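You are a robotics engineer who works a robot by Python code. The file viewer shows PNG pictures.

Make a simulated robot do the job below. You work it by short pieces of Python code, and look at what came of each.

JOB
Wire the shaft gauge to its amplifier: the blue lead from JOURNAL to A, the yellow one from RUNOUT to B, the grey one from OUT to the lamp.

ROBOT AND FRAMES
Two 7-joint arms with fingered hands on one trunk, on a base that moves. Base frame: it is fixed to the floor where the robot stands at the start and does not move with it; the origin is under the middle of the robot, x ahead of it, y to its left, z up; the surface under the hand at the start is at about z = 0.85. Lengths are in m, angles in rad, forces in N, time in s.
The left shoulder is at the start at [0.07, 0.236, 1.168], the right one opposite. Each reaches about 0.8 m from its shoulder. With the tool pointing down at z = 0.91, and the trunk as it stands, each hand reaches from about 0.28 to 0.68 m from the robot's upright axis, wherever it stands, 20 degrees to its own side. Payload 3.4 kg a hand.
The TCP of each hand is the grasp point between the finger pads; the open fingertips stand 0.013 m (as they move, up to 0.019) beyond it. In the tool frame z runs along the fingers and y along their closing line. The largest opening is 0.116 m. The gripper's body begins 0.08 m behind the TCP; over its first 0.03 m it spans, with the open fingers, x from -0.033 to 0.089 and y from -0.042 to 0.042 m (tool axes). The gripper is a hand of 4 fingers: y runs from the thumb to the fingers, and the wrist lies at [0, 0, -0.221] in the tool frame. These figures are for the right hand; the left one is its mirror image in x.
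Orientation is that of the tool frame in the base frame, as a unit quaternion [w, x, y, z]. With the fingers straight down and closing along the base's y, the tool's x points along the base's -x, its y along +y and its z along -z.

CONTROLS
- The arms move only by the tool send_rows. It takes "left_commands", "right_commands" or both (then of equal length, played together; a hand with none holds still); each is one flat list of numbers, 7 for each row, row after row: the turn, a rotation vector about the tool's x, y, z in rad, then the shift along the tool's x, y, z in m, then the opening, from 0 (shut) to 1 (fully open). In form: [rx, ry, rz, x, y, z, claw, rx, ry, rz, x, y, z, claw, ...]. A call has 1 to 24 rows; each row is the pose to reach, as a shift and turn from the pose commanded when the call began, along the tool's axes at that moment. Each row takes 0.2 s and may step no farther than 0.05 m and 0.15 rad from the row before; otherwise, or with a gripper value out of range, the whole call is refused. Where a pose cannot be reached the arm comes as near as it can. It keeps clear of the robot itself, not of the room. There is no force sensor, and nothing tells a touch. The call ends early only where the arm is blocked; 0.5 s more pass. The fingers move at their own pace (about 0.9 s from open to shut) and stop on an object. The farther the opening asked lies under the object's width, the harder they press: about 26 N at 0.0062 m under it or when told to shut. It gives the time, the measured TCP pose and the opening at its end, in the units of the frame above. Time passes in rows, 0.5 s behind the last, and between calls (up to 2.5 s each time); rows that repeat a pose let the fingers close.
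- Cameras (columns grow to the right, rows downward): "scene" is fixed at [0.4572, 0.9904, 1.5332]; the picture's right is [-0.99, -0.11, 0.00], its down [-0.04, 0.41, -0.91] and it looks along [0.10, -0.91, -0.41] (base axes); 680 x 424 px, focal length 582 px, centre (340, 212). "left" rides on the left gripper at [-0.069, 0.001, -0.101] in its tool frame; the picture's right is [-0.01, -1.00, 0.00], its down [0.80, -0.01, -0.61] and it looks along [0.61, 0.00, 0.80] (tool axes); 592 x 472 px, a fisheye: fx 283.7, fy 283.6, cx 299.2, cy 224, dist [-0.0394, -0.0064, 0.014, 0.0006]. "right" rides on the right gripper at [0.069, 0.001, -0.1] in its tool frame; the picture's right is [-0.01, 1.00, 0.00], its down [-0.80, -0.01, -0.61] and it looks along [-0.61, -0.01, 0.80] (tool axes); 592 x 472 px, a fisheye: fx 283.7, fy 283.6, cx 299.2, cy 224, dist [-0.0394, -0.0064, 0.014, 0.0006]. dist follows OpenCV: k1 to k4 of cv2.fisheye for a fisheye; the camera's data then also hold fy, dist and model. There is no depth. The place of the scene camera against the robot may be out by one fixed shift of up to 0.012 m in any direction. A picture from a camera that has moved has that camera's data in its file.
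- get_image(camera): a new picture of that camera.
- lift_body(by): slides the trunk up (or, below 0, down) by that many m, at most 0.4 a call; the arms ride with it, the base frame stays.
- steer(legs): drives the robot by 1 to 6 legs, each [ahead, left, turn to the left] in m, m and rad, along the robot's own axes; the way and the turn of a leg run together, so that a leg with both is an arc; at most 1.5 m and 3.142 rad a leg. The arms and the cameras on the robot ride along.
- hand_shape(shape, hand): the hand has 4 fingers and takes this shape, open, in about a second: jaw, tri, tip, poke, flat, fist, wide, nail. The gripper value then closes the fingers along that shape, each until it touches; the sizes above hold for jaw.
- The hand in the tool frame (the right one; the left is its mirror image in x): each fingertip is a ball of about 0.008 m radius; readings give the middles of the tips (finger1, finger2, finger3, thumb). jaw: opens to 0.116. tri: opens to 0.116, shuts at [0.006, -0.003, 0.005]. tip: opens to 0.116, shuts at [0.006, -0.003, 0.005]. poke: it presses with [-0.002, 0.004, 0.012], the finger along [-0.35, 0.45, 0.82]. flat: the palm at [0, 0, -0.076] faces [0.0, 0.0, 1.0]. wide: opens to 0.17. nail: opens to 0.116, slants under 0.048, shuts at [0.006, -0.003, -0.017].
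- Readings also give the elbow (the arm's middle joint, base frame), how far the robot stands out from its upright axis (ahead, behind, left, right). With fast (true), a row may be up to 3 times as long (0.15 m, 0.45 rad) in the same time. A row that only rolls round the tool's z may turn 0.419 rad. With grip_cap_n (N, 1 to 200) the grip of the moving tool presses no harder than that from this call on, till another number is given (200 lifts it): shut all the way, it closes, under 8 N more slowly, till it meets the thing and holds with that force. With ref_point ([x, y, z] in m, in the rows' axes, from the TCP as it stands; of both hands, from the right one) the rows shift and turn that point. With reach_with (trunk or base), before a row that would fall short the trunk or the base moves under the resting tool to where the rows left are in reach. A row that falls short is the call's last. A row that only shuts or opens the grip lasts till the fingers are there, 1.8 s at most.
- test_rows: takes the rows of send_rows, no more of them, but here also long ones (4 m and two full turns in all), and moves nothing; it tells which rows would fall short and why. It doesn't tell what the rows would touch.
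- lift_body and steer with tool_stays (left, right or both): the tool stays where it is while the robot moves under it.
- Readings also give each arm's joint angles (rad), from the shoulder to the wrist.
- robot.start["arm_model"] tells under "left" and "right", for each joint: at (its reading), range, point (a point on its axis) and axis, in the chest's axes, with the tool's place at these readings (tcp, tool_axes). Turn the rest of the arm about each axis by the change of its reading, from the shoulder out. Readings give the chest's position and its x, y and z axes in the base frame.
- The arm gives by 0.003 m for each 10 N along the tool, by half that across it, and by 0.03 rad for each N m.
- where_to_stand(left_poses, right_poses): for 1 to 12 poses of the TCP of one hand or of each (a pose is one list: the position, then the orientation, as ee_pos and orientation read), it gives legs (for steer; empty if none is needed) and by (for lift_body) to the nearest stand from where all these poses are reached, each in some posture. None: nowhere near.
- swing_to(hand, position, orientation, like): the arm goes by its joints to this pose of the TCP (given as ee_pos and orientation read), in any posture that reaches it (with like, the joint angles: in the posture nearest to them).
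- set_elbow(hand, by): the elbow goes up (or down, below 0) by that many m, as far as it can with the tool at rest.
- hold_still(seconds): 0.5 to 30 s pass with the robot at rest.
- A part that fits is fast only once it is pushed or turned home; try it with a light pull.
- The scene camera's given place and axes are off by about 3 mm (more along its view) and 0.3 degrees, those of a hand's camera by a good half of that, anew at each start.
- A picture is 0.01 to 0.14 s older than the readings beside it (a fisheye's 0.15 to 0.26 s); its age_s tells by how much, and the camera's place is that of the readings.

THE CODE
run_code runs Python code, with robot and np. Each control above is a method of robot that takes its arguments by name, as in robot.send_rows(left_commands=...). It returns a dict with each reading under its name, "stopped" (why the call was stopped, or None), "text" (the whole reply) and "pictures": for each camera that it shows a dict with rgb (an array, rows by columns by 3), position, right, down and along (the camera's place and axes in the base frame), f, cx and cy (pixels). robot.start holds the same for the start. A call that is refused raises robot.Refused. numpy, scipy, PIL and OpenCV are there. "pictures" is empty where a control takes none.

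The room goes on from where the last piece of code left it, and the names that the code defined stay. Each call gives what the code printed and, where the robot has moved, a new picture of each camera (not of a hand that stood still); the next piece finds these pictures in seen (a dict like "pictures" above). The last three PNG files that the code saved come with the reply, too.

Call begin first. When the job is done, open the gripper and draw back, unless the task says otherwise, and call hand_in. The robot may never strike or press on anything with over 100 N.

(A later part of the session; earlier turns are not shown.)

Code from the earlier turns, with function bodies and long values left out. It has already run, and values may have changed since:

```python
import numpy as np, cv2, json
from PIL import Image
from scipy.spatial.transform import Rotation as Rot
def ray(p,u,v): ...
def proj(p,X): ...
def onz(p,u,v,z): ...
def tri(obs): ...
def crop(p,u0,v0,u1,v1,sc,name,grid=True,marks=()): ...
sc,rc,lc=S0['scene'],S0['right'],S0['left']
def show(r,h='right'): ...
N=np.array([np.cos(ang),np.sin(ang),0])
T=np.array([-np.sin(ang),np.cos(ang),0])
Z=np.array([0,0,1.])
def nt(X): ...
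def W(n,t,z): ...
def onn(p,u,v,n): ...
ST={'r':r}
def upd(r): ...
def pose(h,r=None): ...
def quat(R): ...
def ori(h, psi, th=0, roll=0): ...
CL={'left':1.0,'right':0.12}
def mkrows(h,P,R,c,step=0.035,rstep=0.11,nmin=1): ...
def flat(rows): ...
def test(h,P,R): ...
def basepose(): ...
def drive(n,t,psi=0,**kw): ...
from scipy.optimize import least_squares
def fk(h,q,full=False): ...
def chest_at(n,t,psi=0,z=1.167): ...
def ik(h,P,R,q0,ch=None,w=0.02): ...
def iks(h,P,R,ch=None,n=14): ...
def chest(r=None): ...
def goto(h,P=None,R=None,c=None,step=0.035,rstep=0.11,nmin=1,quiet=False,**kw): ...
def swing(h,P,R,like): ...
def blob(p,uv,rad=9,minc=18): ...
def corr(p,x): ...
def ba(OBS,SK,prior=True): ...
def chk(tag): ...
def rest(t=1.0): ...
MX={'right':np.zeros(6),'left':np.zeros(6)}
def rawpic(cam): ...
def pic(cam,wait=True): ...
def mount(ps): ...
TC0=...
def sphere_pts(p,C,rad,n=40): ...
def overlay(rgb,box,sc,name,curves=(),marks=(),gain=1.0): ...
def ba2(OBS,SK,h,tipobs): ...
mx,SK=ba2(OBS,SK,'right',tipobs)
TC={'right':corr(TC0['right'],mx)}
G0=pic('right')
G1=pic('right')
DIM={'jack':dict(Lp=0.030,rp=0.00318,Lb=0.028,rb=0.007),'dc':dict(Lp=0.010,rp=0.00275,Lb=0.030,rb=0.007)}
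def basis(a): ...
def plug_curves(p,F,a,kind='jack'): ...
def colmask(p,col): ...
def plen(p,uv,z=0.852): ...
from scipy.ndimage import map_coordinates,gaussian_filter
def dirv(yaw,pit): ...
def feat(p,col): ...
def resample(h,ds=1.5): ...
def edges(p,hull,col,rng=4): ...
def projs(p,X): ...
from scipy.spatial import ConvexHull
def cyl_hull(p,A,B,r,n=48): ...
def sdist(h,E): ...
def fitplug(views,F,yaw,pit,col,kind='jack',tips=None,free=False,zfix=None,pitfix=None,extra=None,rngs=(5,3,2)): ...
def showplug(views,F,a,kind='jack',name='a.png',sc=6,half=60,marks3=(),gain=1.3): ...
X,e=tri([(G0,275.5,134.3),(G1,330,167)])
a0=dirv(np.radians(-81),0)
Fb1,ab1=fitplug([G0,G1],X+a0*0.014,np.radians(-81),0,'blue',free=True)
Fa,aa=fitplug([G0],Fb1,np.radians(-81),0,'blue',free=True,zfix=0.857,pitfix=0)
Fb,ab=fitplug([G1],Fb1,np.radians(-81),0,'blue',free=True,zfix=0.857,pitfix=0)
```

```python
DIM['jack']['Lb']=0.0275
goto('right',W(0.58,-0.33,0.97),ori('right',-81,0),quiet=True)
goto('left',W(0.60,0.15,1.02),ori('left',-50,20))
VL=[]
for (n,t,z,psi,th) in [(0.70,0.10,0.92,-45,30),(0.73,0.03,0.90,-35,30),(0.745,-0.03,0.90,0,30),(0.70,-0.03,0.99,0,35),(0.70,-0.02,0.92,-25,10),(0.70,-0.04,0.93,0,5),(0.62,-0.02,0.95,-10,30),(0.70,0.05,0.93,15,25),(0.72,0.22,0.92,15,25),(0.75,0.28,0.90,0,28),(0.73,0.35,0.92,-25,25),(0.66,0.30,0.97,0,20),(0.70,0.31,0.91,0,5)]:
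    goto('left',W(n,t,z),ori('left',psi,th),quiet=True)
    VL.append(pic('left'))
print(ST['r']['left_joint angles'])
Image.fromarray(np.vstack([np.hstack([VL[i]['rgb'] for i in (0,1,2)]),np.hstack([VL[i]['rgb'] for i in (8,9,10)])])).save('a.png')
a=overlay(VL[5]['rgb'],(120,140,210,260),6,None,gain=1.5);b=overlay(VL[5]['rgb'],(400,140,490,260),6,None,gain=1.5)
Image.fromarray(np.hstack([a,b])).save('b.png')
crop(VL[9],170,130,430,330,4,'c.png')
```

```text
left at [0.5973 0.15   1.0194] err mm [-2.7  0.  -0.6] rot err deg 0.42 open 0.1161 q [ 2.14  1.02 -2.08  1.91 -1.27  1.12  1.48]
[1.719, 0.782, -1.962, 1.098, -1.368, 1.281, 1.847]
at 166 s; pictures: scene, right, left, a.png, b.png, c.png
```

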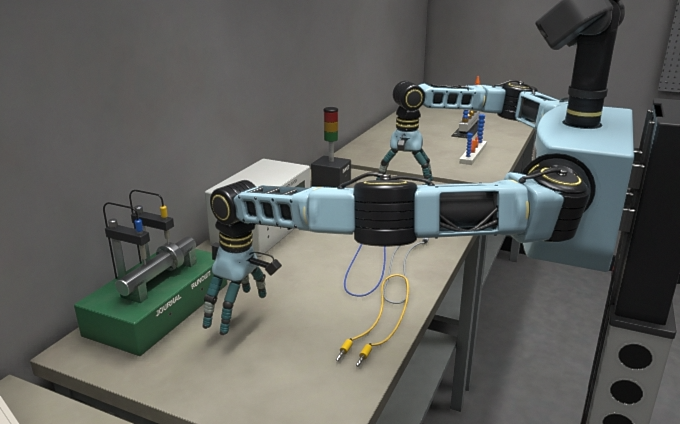

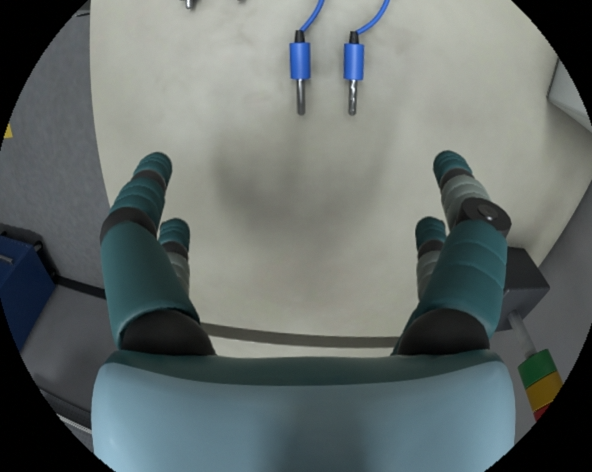

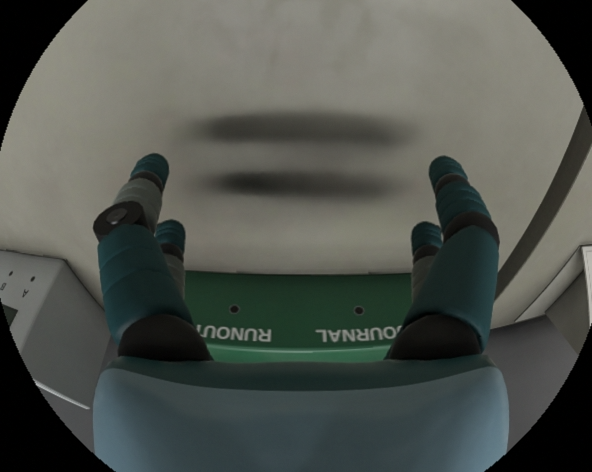

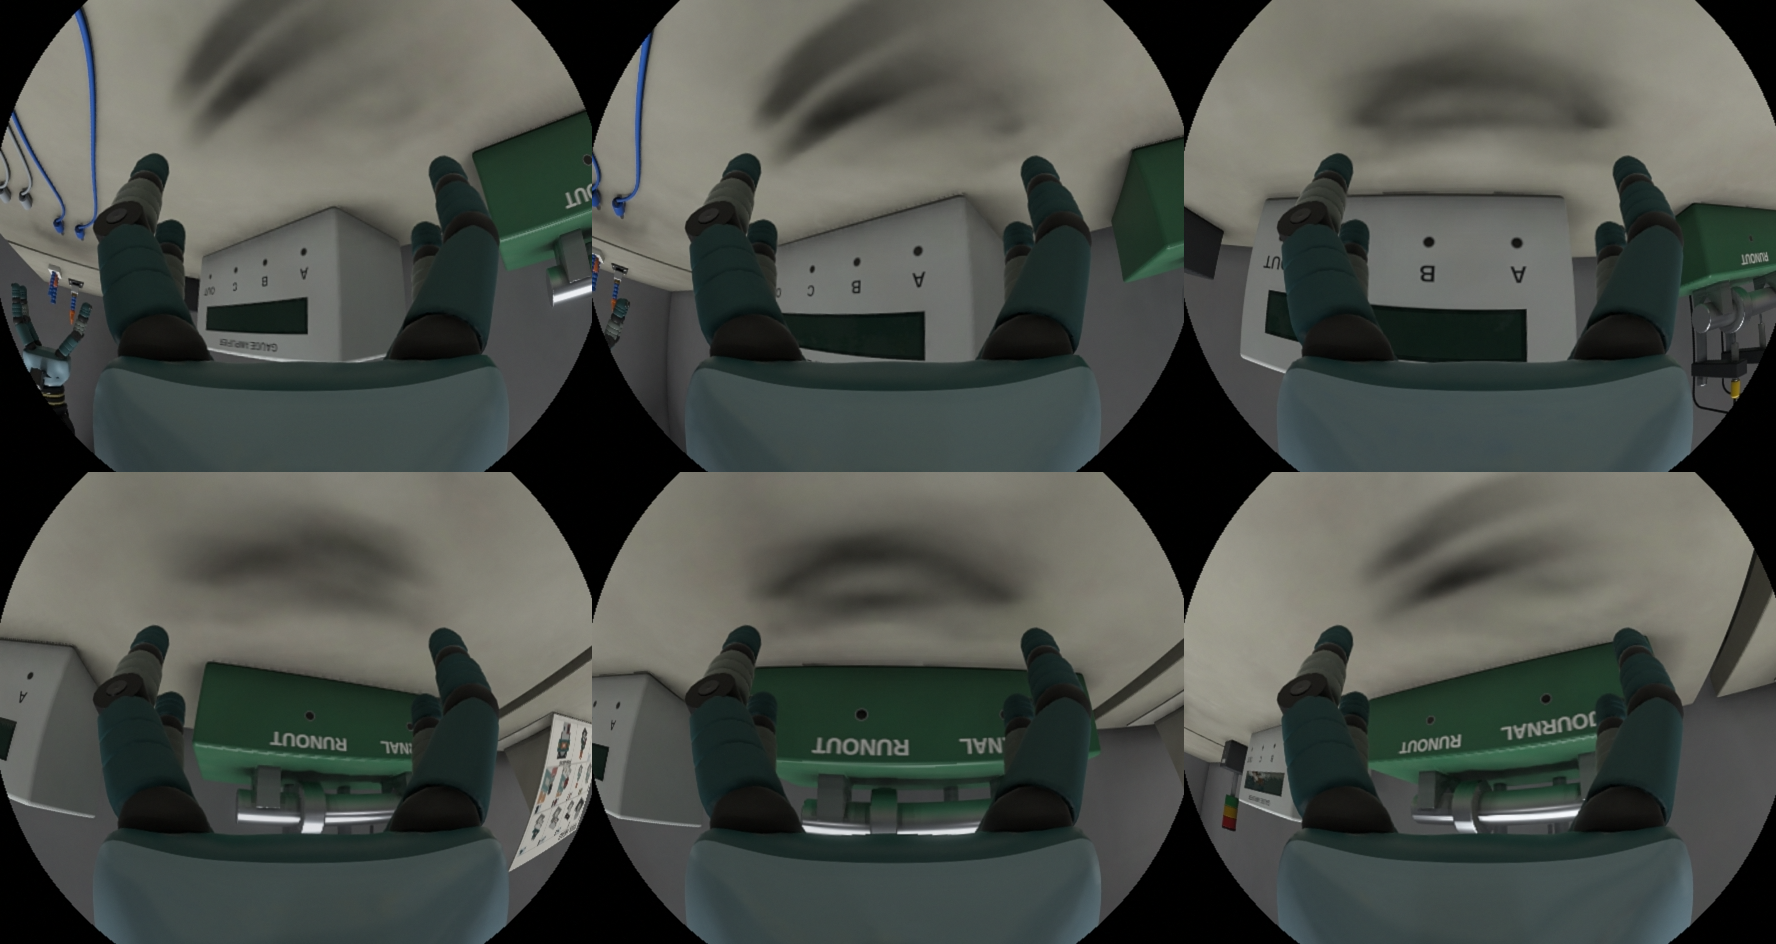

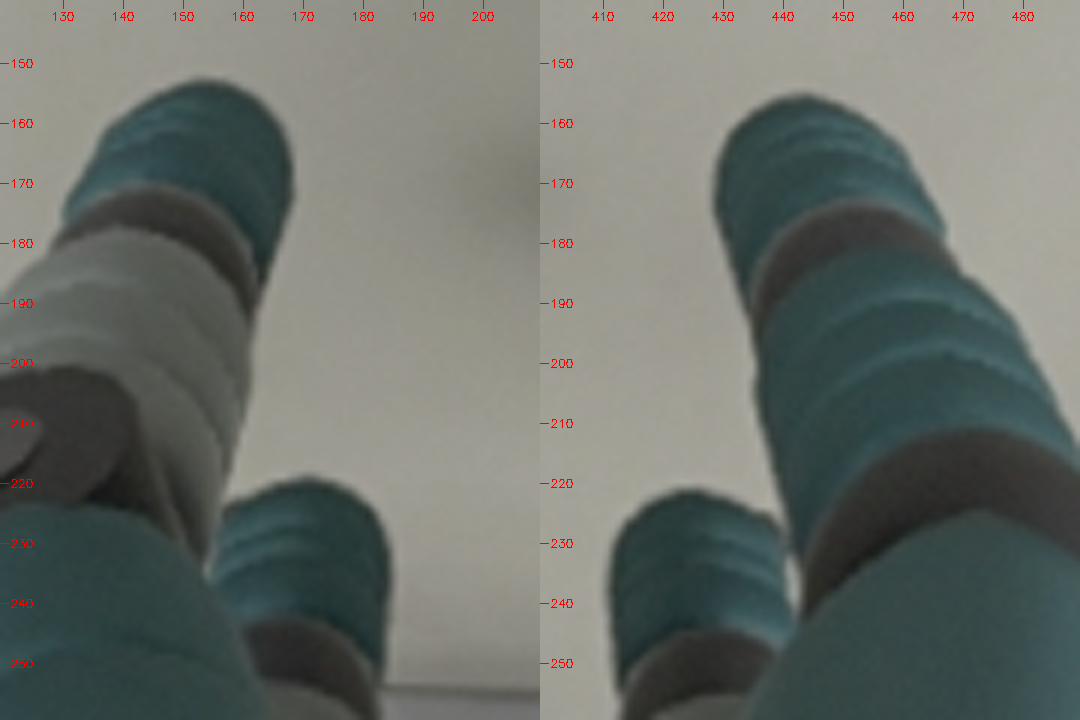

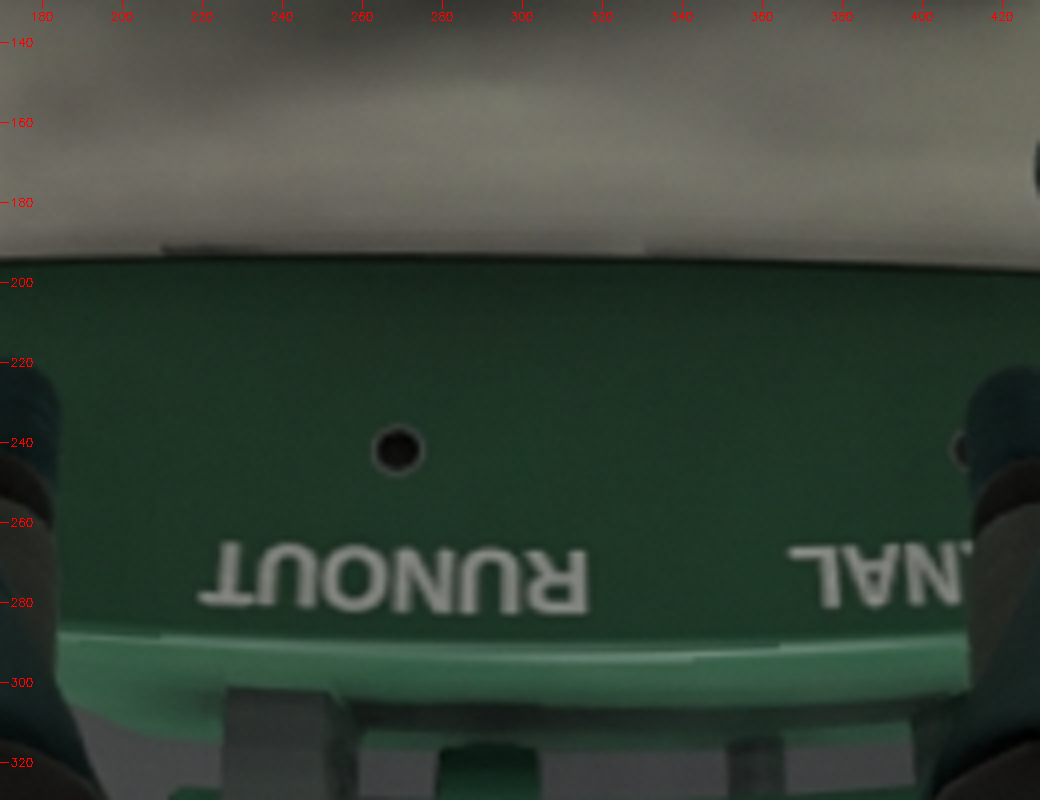

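```python
def gblob(p,uv,rad=9):
    x=p['rgb'].astype(float); g=np.clip(x[...,1]-0.5*(x[...,0]+x[...,2]),0,None)
    return blob({'rgb':np.repeat(g[...,None],3,2)},uv,rad,minc=7)
def hole(p,k,uv=None,rad=9):
    uv=proj(p,SK[k]) if uv is None else uv
    return gblob(p,uv,rad) if k in('J','R') else blob(p,uv,rad,12)
X,e=tri([(VL[8],309.5,243.5),(VL[9],269,242),(VL[12],234,309)]);print(nt(X),e);SK['R']=X
X,e=tri([(VL[10],362,226.5),(VL[12],359,310.5)]);print(nt(X),e);SK['J']=X
OL=[]
for i,p in enumerate(VL):
    for k,X in SK.items():
        uv=proj(p,X)
        if np.hypot(uv[0]-299,uv[1]-224)>150: continue
        b=hole(p,k)
        if b and np.linalg.norm(b[0]-uv)<6: OL.append((p,k,b[0])); print(i,k,np.round(b[0],1),np.round(b[0]-uv,1),'dia mm',round(b[1]/283.7*np.linalg.norm(X-p['position'])*1000,1))
mp,mM=mount(VL)
TC0['left']=dict(TC0['right'],position=mp,right=mM[:,0],down=mM[:,1],along=mM[:,2])
tipL=[(np.array([-0.019,0.0658,0.0048]),152.5,168.5),(np.array([-0.019,-0.0658,0.0048]),155,428.3),(np.array([0.019,0.0658,0.0048]),218.7,184.7),(np.array([0.019,-0.0658,0.0048]),220.8,411)]
mxl,SKL=ba2(OL,SK,'left',tipL)
```

```text
[0.8207 0.2587 0.8908] [[-0.2, -0.1], [-0.0, 0.9], [0.3, -0.7]]
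[0.8156 0.3588 0.8942] [[0.3, 0.8], [-0.1, -0.7]]
0 A [303.3 251.4] [1.1 1.5] dia mm 6.1
0 B [264.6 261.9] [0.9 1. ] dia mm 5.6
0 C [235.4 269.6] [0.9 0.4] dia mm 5.4
0 OUT [209.9 276.2] [-0.1  0.7] dia mm 4.7
1 A [325.5 250.6] [0.2 1.9] dia mm 6.9
1 B [264.5 261.5] [0.4 1.2] dia mm 6.3
1 C [219.8 268.8] [0.5 0.4] dia mm 5.7
2 A [332.4 242.5] [-0.1  2.6] dia mm 7.3
2 B [244.4 241.6] [-0.5  1.9] dia mm 7.3
3 A [321.8 153.8] [0.3 2. ] dia mm 6.8
3 B [258.8 153.4] [0.3 1.6] dia mm 6.8
3 C [199.7 155.2] [0.1 1. ] dia mm 6.6
4 A [377.3 274.5] [-0.   2.9] dia mm 6.9
4 B [307.4 291.2] [-0.1  2.2] dia mm 6.7
4 C [247.3 302.9] [-0.3  1.5] dia mm 6.3
5 A [337.4 289.6] [0.3 4.7] dia mm 6.7
5 B [265.3 289.3] [0.6 4.4] dia mm 6.7
5 C [197.2 286.2] [0.5 3.9] dia mm 6.5
6 A [339.9 235.3] [-0.1  2.3] dia mm 7.0
6 B [288.  237.9] [-0.   1.9] dia mm 7.0
6 C [239.8 240. ] [-0.2  1.3] dia mm 6.8
7 A [196.5 228.1] [-0.3  1.2] dia mm 7.1
8 R [309.4 243.3] [ 0.1 -0.1] dia mm 8.0
9 R [269.1 242.1] [ 0.1 -0.9] dia mm 8.5
10 R [246.  247.7] [-3.2  0.4] dia mm 7.5
10 J [361.6 226.4] [-0.6 -0.9] dia mm 7.9
11 R [256.5 234.3] [-1.7 -1.1] dia mm 7.9
11 J [350.9 234.9] [-2.3 -1.4] dia mm 7.8
12 R [233.8 308.8] [-0.4  0.5] dia mm 8.1
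12 J [358.5 310.1] [-0.4  0.3] dia mm 7.9
[-0.068   0.0005 -0.1017] [0.0009 0.0007 0.001 ] [0.0764 0.096  0.0604]
mount [ 0.0009  0.0025 -0.0009 -0.     -0.0012  0.0014  0.0076] tipres [-0.8 -0.3 -0.4  0.2  0.7  0.2  0.8 -0.6] rms 0.6486444390530606
A [ 0.819  -0.0065  0.8893]
B [ 0.819  -0.0669  0.8895]
C [ 0.8184 -0.1268  0.8898]
OUT [ 0.8071 -0.1754  0.8941]
R [0.8179 0.259  0.8901]
J [0.8163 0.3586 0.8914]
at 166 s; pictures: none, as the robot has not moved
```

```python
MX['left']=mxl;TC['left']=corr(TC0['left'],mxl)
SK['J']=W(0.817,0.3586,0.8905);SK['R']=W(0.8175,0.259,0.890)
SK['A']=W(0.818,-0.0067,0.890);SK['B']=W(0.818,-0.067,0.890);SK['C']=W(0.8175,-0.1268,0.890);SK['OUT']=W(0.817,-0.1965,0.890)
goto('left',W(0.58,0.15,0.98),ori('left',-40,25),quiet=True)
goto('left',W(0.50,-0.13,0.93),ori('left',-48,30))
Fb1=(Fa+Fb)/2;ab1=dirv(np.radians(-80.8),0)
def grasp_tcp(F,a,back=0.019,z=0.8635):
    P=F-a*(back+0.019);P[2]=z;return P
Pg=grasp_tcp(Fb1,ab1);Rg=ori('right',-80.8,0)
goto('right',Pg+[0,0,0.06],Rg,c=0.22)
goto('right',Pg+[0,0,0.025],Rg)
pr=pic('right');pl=pic('left',False)
crop(pr,200,100,420,320,4,'a.png')
crop(pl,200,150,400,350,4,'b.png')
print(ST['r']['right_fingertips'])
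```

```text
left at [ 0.5021 -0.1301  0.9311] err mm [ 2.1 -0.1  1.1] rot err deg 0.41 open 0.1161 q [ 1.74  0.32 -1.84  2.06 -2.    0.99  2.64]
right at [ 0.6088 -0.2496  0.9232] err mm [ 2.6 -0.5 -0.3] rot err deg 0.18 open 0.0242 q [ 1.43  0.79 -1.44  1.64  1.48 -1.6   0.69]
right at [ 0.6065 -0.2488  0.8882] err mm [ 0.4  0.2 -0.3] rot err deg 0.32 open 0.0251 q [ 1.37  0.78 -1.47  1.64  1.42 -1.54  0.7 ]
[[0.0182, 0.0212, 0.0053], [-0.0189, 0.0207, 0.005], [-0.0191, -0.0218, 0.005], [0.0187, -0.0209, 0.0044]]
at 175 s; pictures: scene, right, left, a.png, b.png
```

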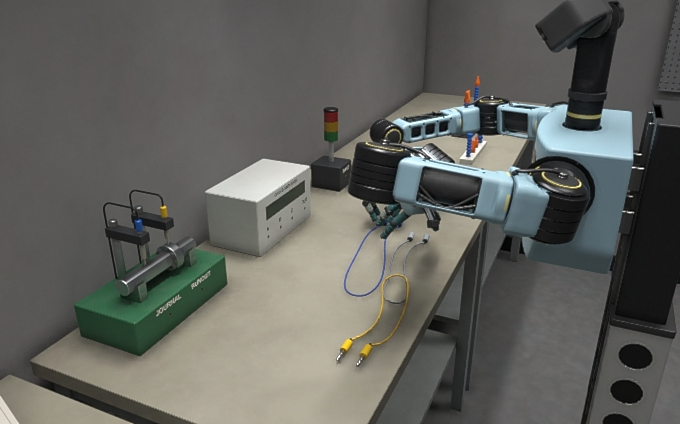

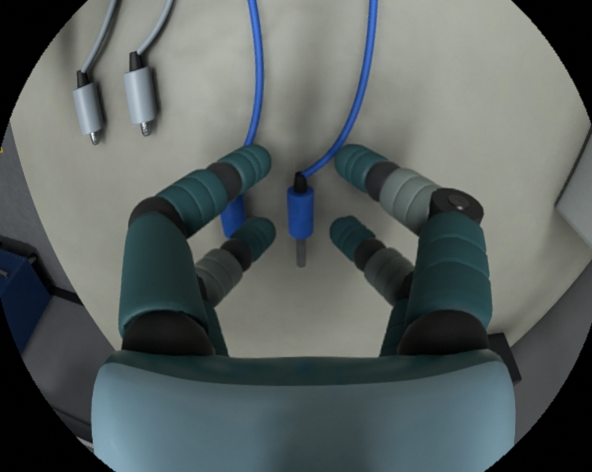

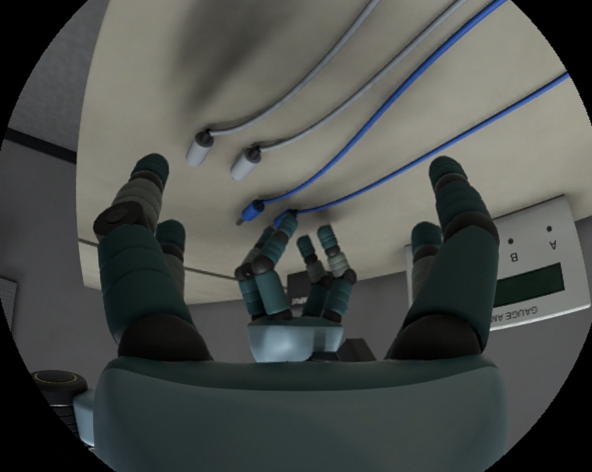

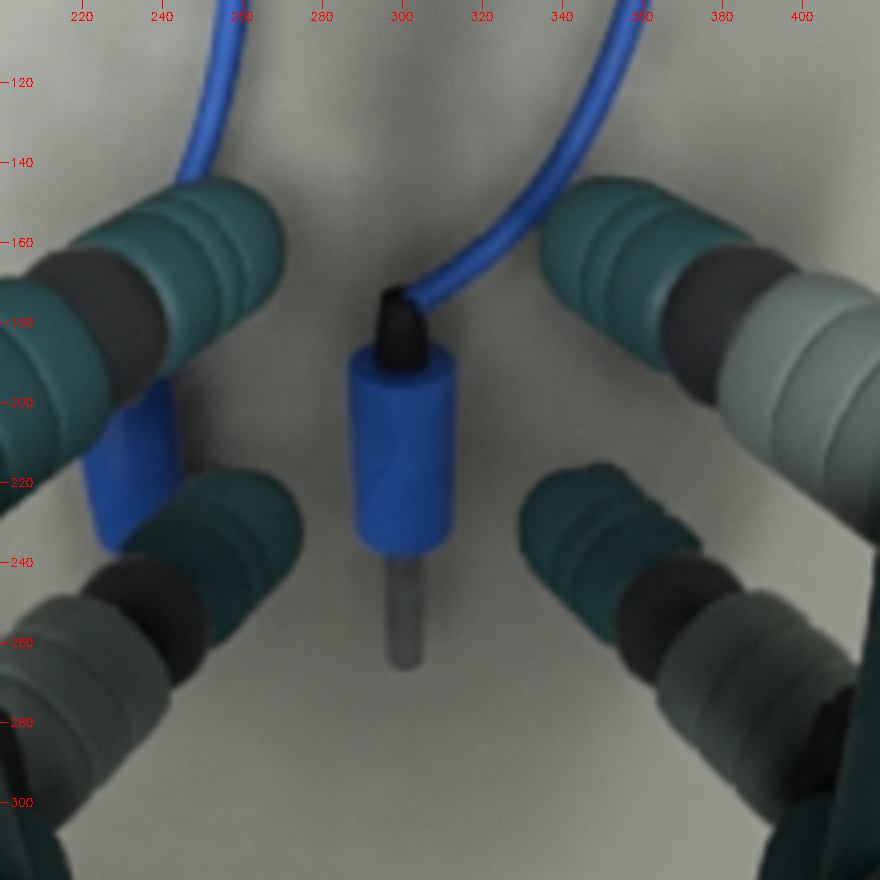

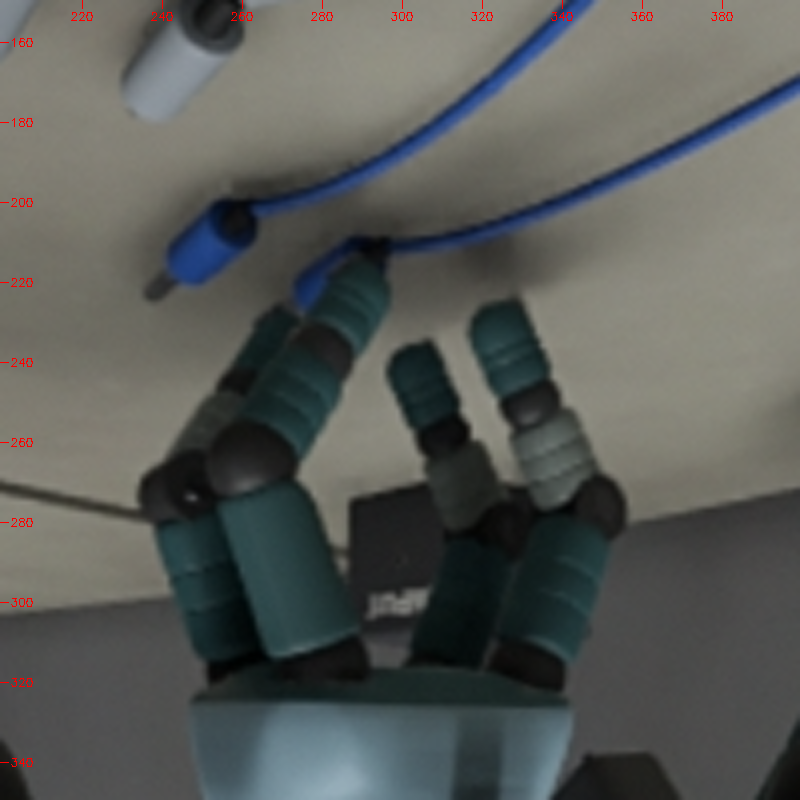

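```python
def toolview(p,h): return dict(TC[h],rgb=p['rgb'])
tv=toolview(pr,'right')
h0=0.8882-0.85
for uv in [(305,176),(310,173),(323,163),(336,149),(346,132),(354,114)]: print('cable',onz(tv,*uv,h0-0.003))
for uv in [(248,144),(253,128),(257,110)]: print('cable2',onz(tv,*uv,h0-0.002))
F,a=fitplug([pr],Fb1,np.radians(-81),0,'blue',zfix=0.857,pitfix=0)
Mc=np.column_stack([pr['right'],pr['down'],pr['along']]);Mt=np.column_stack([tv['right'],tv['down'],tv['along']])
def to_tool(p,h,X):
    Mc=np.column_stack([p['right'],p['down'],p['along']]);Mt=np.column_stack([TC[h]['right'],TC[h]['down'],TC[h]['along']])
    return TC[h]['position']+Mt@Mc.T@(X-p['position'])
def dir_tool(p,h,a): return to_tool(p,h,p['position']+a)-TC[h]['position']
print(to_tool(pr,'right',F),dir_tool(pr,'right',a),pr['R'].T@Z)
```

```text
cable [-0.0046  0.0014  0.0352]
cable [-0.0028  0.004   0.0352]
cable [0.0032 0.0108 0.0352]
cable [0.0114 0.0173 0.0352]
cable [0.021  0.022  0.0352]
cable [0.0309 0.0254 0.0352]
cable2 [ 0.0144 -0.0281  0.0362]
cable2 [ 0.0231 -0.0248  0.0362]
cable2 [ 0.0327 -0.0222  0.0362]
F [ 0.6127 -0.2875  0.857 ] yaw -80.5 pitch -0.0 Lb,rb [0.0275 0.007 ] med res 0.16 [86]
[-0.0375 -0.0013  0.0291] [-1.      0.0054  0.0034] [-0.0041  0.0017 -1.    ]
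at 175 s; pictures: none, as the robot has not moved
```

```python
GP={'right':np.array([-0.019,0,0.0048]),'left':np.array([0.019,0,0.0048])}
def gpos(h='right'):
    p,R=pose(h);return p+R@GP[h]
def rel(h,d=(0,0,0),rv=(0,0,0),about=None,c=None,step=0.01,rstep=0.05,extra=0,**kw):
    # d, rv in the base frame; about: point in the tool frame
    p0,R0=pose(h); about=GP[h] if about is None else np.array(about)
    if c is not None: CL[h]=c
    dt=R0.T@np.array(d,float);rt=R0.T@np.array(rv,float)
    n=max(1,int(np.ceil(np.linalg.norm(dt)/step-1e-6)),int(np.ceil(np.linalg.norm(rt)/rstep-1e-6)));assert n+extra<=24
    rows=[]
    for i in range(1,n+1):
        Ri=Rot.from_rotvec(rt*i/n).as_matrix(); rows.append(list(rt*i/n)+list(dt*i/n+about-Ri@about)+[CL[h]])
    rows+=[rows[-1]]*extra
    r=upd(robot.send_rows(**{h+'_commands':flat(rows)},**kw))
    short=[k for k in r if 'out of reach' in k]
    if short: print([(k,r[k]) for k in short])
    return r
def stat(h='right'):
    p,R=pose(h);f=-R[:,0] if h=='right' else R[:,0]
    print('G',nt(gpos(h)),'psi %.1f th %.1f roll %.1f'%(np.degrees(np.arctan2(f@T,f@N)),np.degrees(np.arcsin(f[2])),np.degrees(np.arcsin(R[2,1]))),'open',ST['r'][h+'_opening'],np.round(1000*np.array(ST['r'][h+'_fingertips']),1).tolist())
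stat()
p0,R0=pose('right')
rel('right',R0@[0.0005,-0.0010,0],R0[:,1]*np.radians(6),c=0.2);stat()
rel('right',[0,0,-0.018],step=0.006);rest();stat()
pr=pic('right',False);pl=pic('left',False)
crop(pr,220,130,400,310,5,'a.png')
crop(pl,230,170,350,290,7,'b.png')
```

```text
G [ 0.6093 -0.2678  0.8838] psi -80.8 th 0.2 roll 0.1 open 0.0251 [[18.2, 21.2, 5.3], [-18.9, 20.7, 5.0], [-19.1, -21.8, 5.0], [18.7, -20.9, 4.4]]
G [ 0.6068 -0.2657  0.8816] psi -80.6 th -5.7 roll -0.1 open 0.0232 [[18.7, 20.3, 5.3], [-19.0, 20.3, 5.3], [-19.1, -19.7, 4.6], [18.8, -19.3, 5.2]]
G [ 0.6077 -0.2659  0.8655] psi -80.6 th -5.8 roll -0.1 open 0.0232 [[18.7, 20.3, 5.3], [-19.0, 20.3, 5.3], [-19.1, -19.7, 4.6], [18.8, -19.3, 5.2]]
at 178 s; pictures: scene, right, a.png, b.png
```

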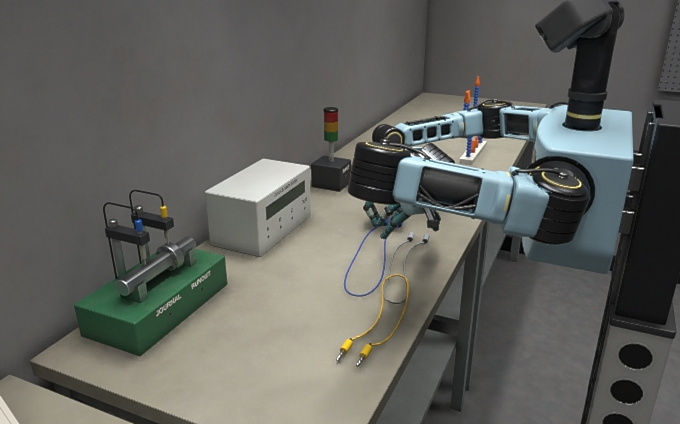

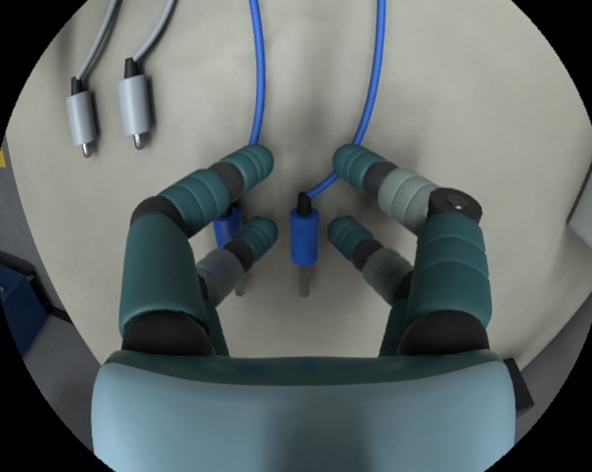

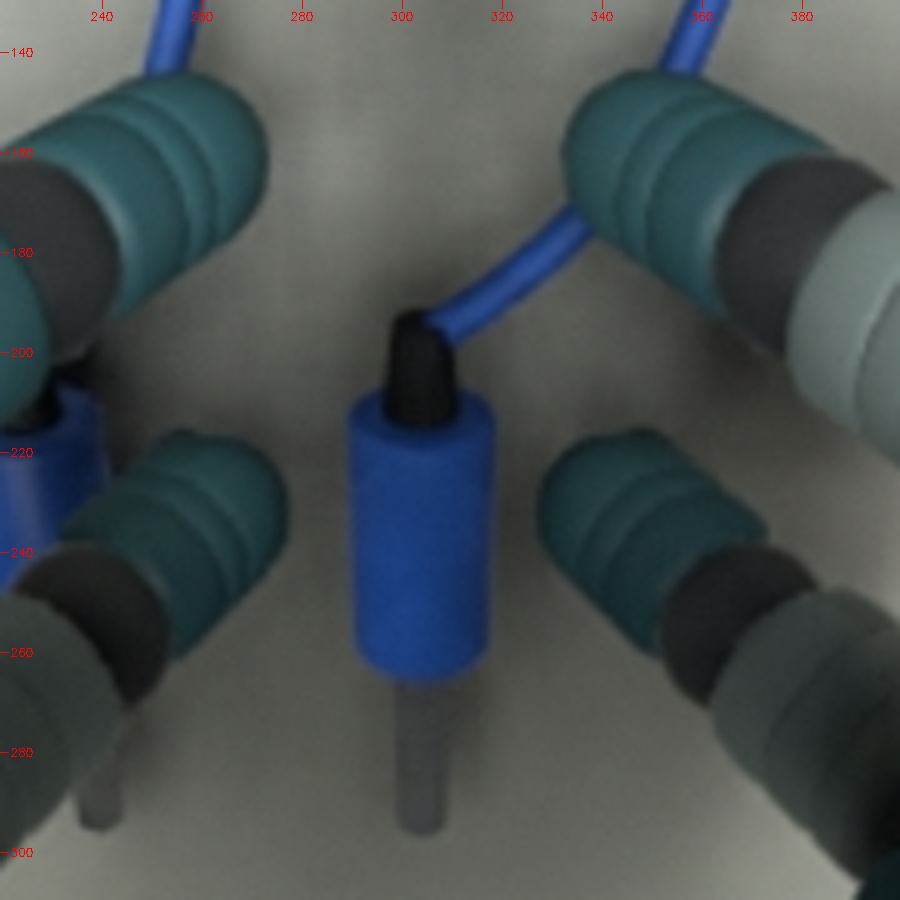

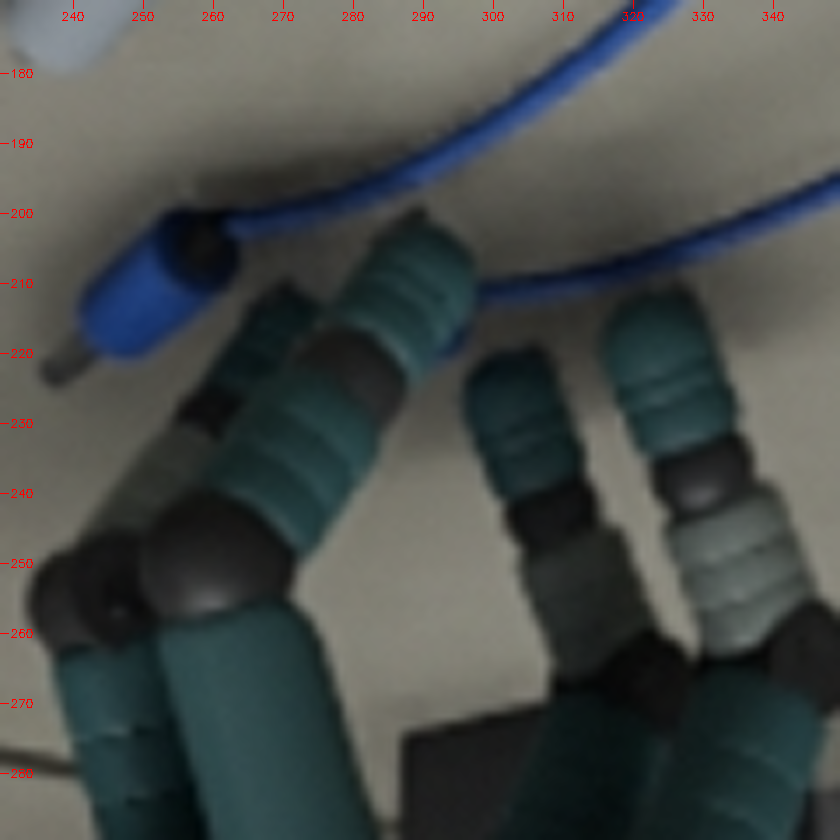

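```python
def inhand(p,F,a,h='right'):
    Ft=to_tool(p,h,F);at=dir_tool(p,h,a);d=GP[h]-Ft;s_=d@at
    print('  pinch is %.1f mm behind front; axis off the pinch (tool) '%(-s_*1000),np.round(-(d-s_*at)*1000,1),'axis in tool',at);return Ft,at
F,a=fitplug([pr],F,np.radians(-81),0,'blue',zfix=0.857,pitfix=0);Ft,at=inhand(pr,F,a)
back=-(GP['right']-Ft)@at
def texshift(p0,p1,box):
    u0,v0,u1,v1=box
    A=p0['rgb'][v0:v1,u0:u1].mean(2).astype(np.float32);B=p1['rgb'][v0:v1,u0:u1].mean(2).astype(np.float32)
    w=np.eye(2,3,dtype=np.float32)
    try: cc,w=cv2.findTransformECC(A,B,w,cv2.MOTION_TRANSLATION,(3,100,1e-5),None,3)
    except cv2.error: return None
    return np.round(w[:,2],2)
rel('right',a*(back-0.019)+pose('right')[1][:,1]*Ft[1]+[0,0,-0.003]);p0=pic('right');stat()
for i in range(4):
    rel('right',[0,0,-0.0012]);p1=pic('right');stat();print('   shift',texshift(p0,p1,(60,50,165,165)));p0=p1
pr=p1;pl=pic('left',False)
F,a=fitplug([pr],F,np.radians(-81),0,'blue',zfix=0.857,pitfix=0);Ft,at=inhand(pr,F,a)
crop(pl,230,170,350,290,7,'b.png')
```

```text
F [ 0.6124 -0.2869  0.857 ] yaw -80.7 pitch -0.0 Lb,rb [0.0275 0.007 ] med res 0.28 [94]
  pinch is 20.9 mm behind front; axis off the pinch (tool)  [-0.7  0.5  7.3] axis in tool [-0.9947  0.0025 -0.1028]
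G [ 0.6078 -0.267   0.8628] psi -80.6 th -5.8 roll -0.1 open 0.0232 [[18.7, 20.3, 5.3], [-19.0, 20.3, 5.3], [-19.1, -19.7, 4.6], [18.8, -19.3, 5.2]]
G [ 0.6091 -0.2676  0.8616] psi -80.6 th -5.8 roll -0.1 open 0.0232 [[18.7, 20.3, 5.3], [-19.0, 20.3, 5.3], [-19.1, -19.7, 4.6], [18.8, -19.3, 5.2]]
   shift [-1.67  0.  ]
G [ 0.6078 -0.2683  0.8593] psi -80.6 th -5.8 roll -0.1 open 0.0232 [[18.7, 20.3, 5.3], [-19.0, 20.3, 5.3], [-19.1, -19.7, 4.6], [18.8, -19.3, 5.2]]
   shift [-2.5   0.74]
G [ 0.6075 -0.2683  0.8592] psi -80.6 th -5.7 roll -0.1 open 0.0232 [[18.7, 20.3, 5.3], [-19.0, 20.3, 5.3], [-19.1, -19.7, 4.6], [18.8, -19.3, 5.2]]
   shift [-0.01 -0.1 ]
G [ 0.6073 -0.2684  0.8589] psi -80.6 th -5.7 roll -0.1 open 0.0234 [[18.7, 20.3, 5.3], [-19.0, 20.3, 5.3], [-19.2, -18.5, 5.5], [18.8, -19.3, 5.2]]
   shift [-0.28  0.05]
F [ 0.6141 -0.2876  0.857 ] yaw -80.4 pitch -0.0 Lb,rb [0.0275 0.007 ] med res 0.46 [97]
  pinch is 19.5 mm behind front; axis off the pinch (tool)  [-0.2  0.9  2.4] axis in tool [-0.9952  0.0069 -0.0979]
at 186 s; pictures: scene, right, b.png
```

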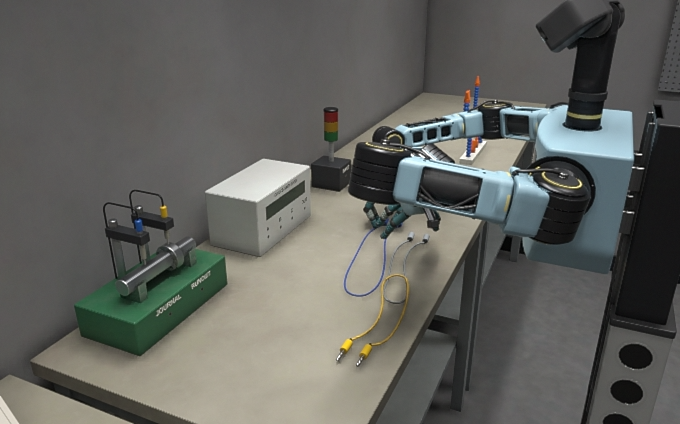

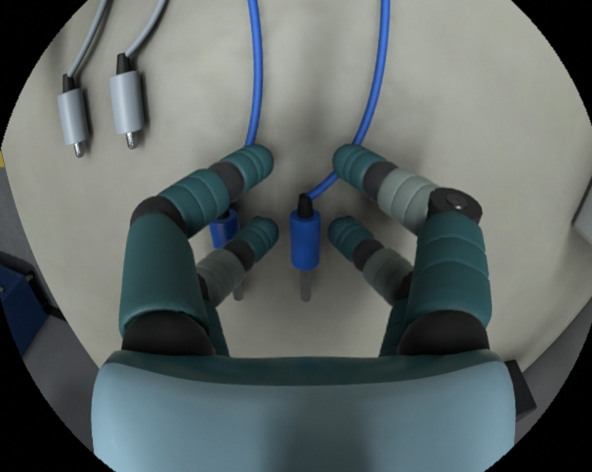

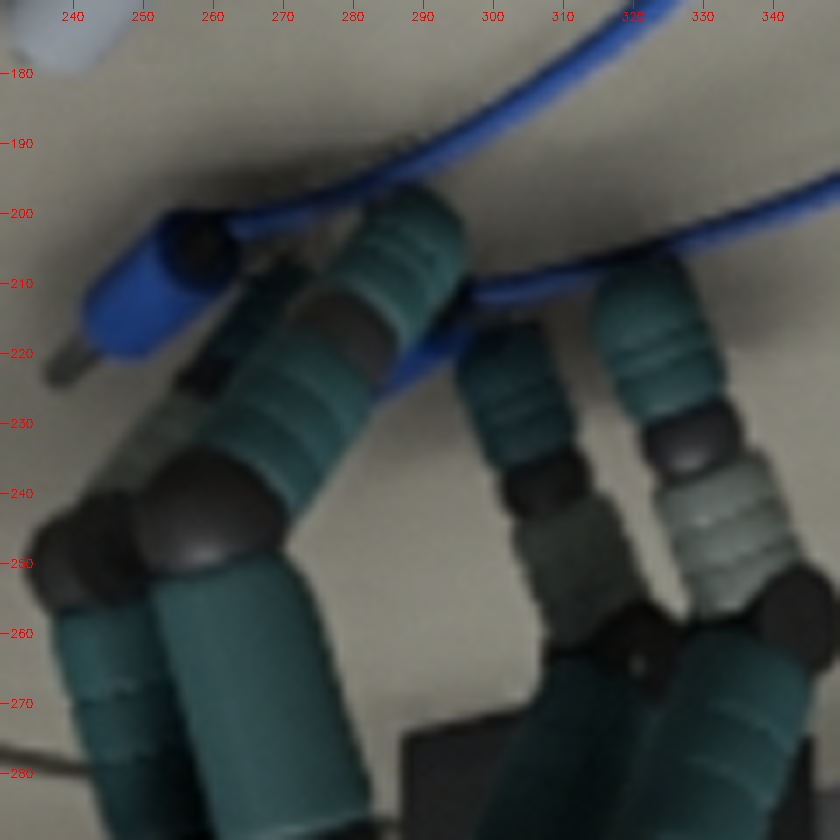

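```python
rel('right',pose('right')[1][:,1]*0.0006+[0,0,0.0014]);stat()
rel('right',c=0.0,extra=4,grip_cap_n=5);rest();stat()
pr=pic('right',False);pl=pic('left',False)
crop(pr,220,130,400,310,5,'a.png')
crop(pl,230,170,350,290,7,'b.png')
```

```text
G [ 0.6077 -0.2683  0.8589] psi -80.6 th -5.7 roll -0.1 open 0.0235 [[18.7, 20.3, 5.3], [-19.0, 20.3, 5.3], [-19.6, -20.3, 4.3], [18.8, -19.3, 5.2]]
G [ 0.6098 -0.2672  0.8591] psi -80.7 th -5.8 roll -0.0 open 0.0025 [[19.3, 6.8, 3.5], [-19.2, 11.6, 3.7], [-19.3, -14.5, 3.8], [18.4, -4.5, 4.2]]
at 189 s; pictures: scene, right, a.png, b.png
```

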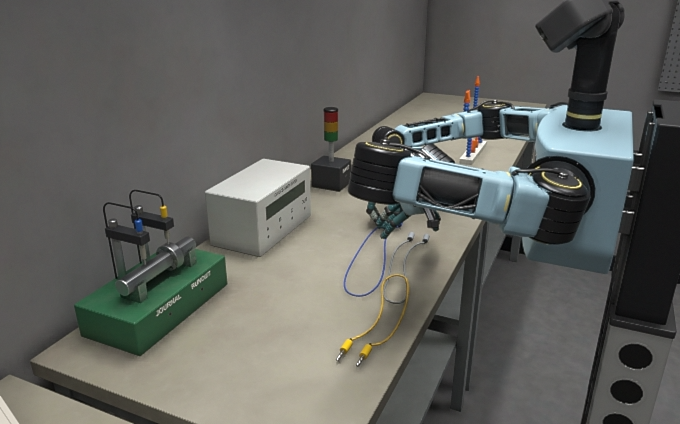

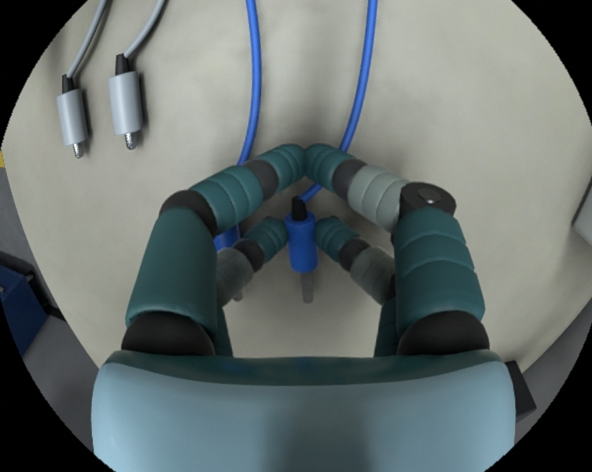

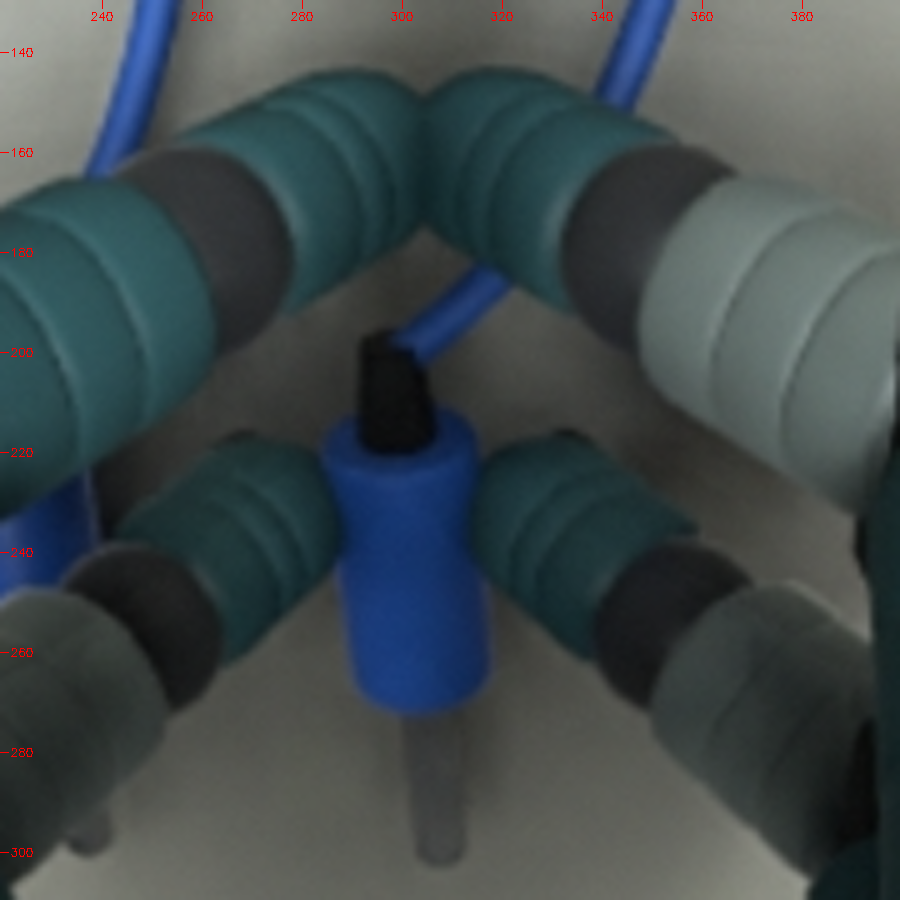

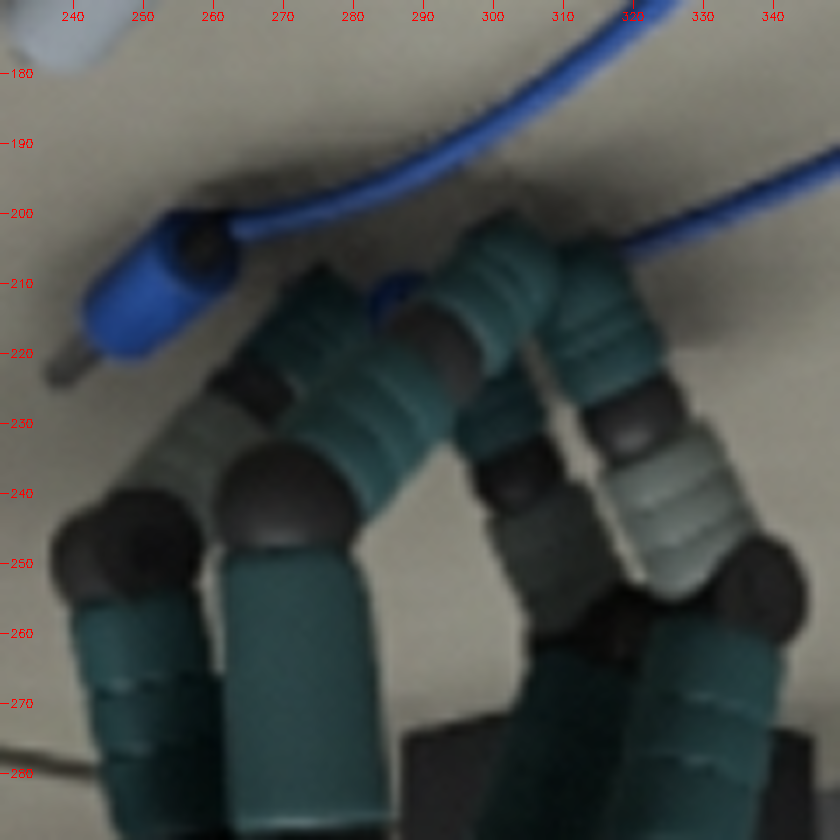

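```python
p0,R0=pose('right')
rel('right',[0,0,-0.0005],-R0[:,1]*np.radians(5.5),rstep=0.025);rest();stat()
pa=pic('right',False)
rel('right',c=0.0,extra=3,grip_cap_n=15);rest();stat()
pb=pic('right',False)
rel('right',[0,0,0.04],step=0.008);rest();stat()
pr=pic('right',False);pl=pic('left',False)
Image.fromarray(np.hstack([overlay(p['rgb'],(255,140,355,320),5,None,gain=1.4) for p in(pa,pb,pr)])).save('a.png')
crop(pl,230,190,350,310,7,'b.png')
```

```text
G [ 0.6098 -0.2675  0.8592] psi -80.6 th -0.3 roll -0.0 open 0.0025 [[19.3, 6.8, 3.5], [-19.2, 11.6, 3.7], [-19.3, -14.5, 3.8], [18.4, -4.5, 4.2]]
G [ 0.6098 -0.2675  0.8592] psi -80.6 th -0.3 roll -0.0 open 0.0017 [[19.0, 5.9, 3.4], [-18.5, 11.0, 4.3], [-19.3, -12.9, 4.5], [18.9, -4.7, 4.0]]
G [ 0.6086 -0.2687  0.8987] psi -80.6 th -0.3 roll -0.0 open 0.0017 [[19.0, 5.9, 3.4], [-18.5, 11.0, 4.3], [-19.3, -12.9, 4.5], [18.9, -4.7, 4.0]]
at 195 s; pictures: scene, right, a.png, b.png
```

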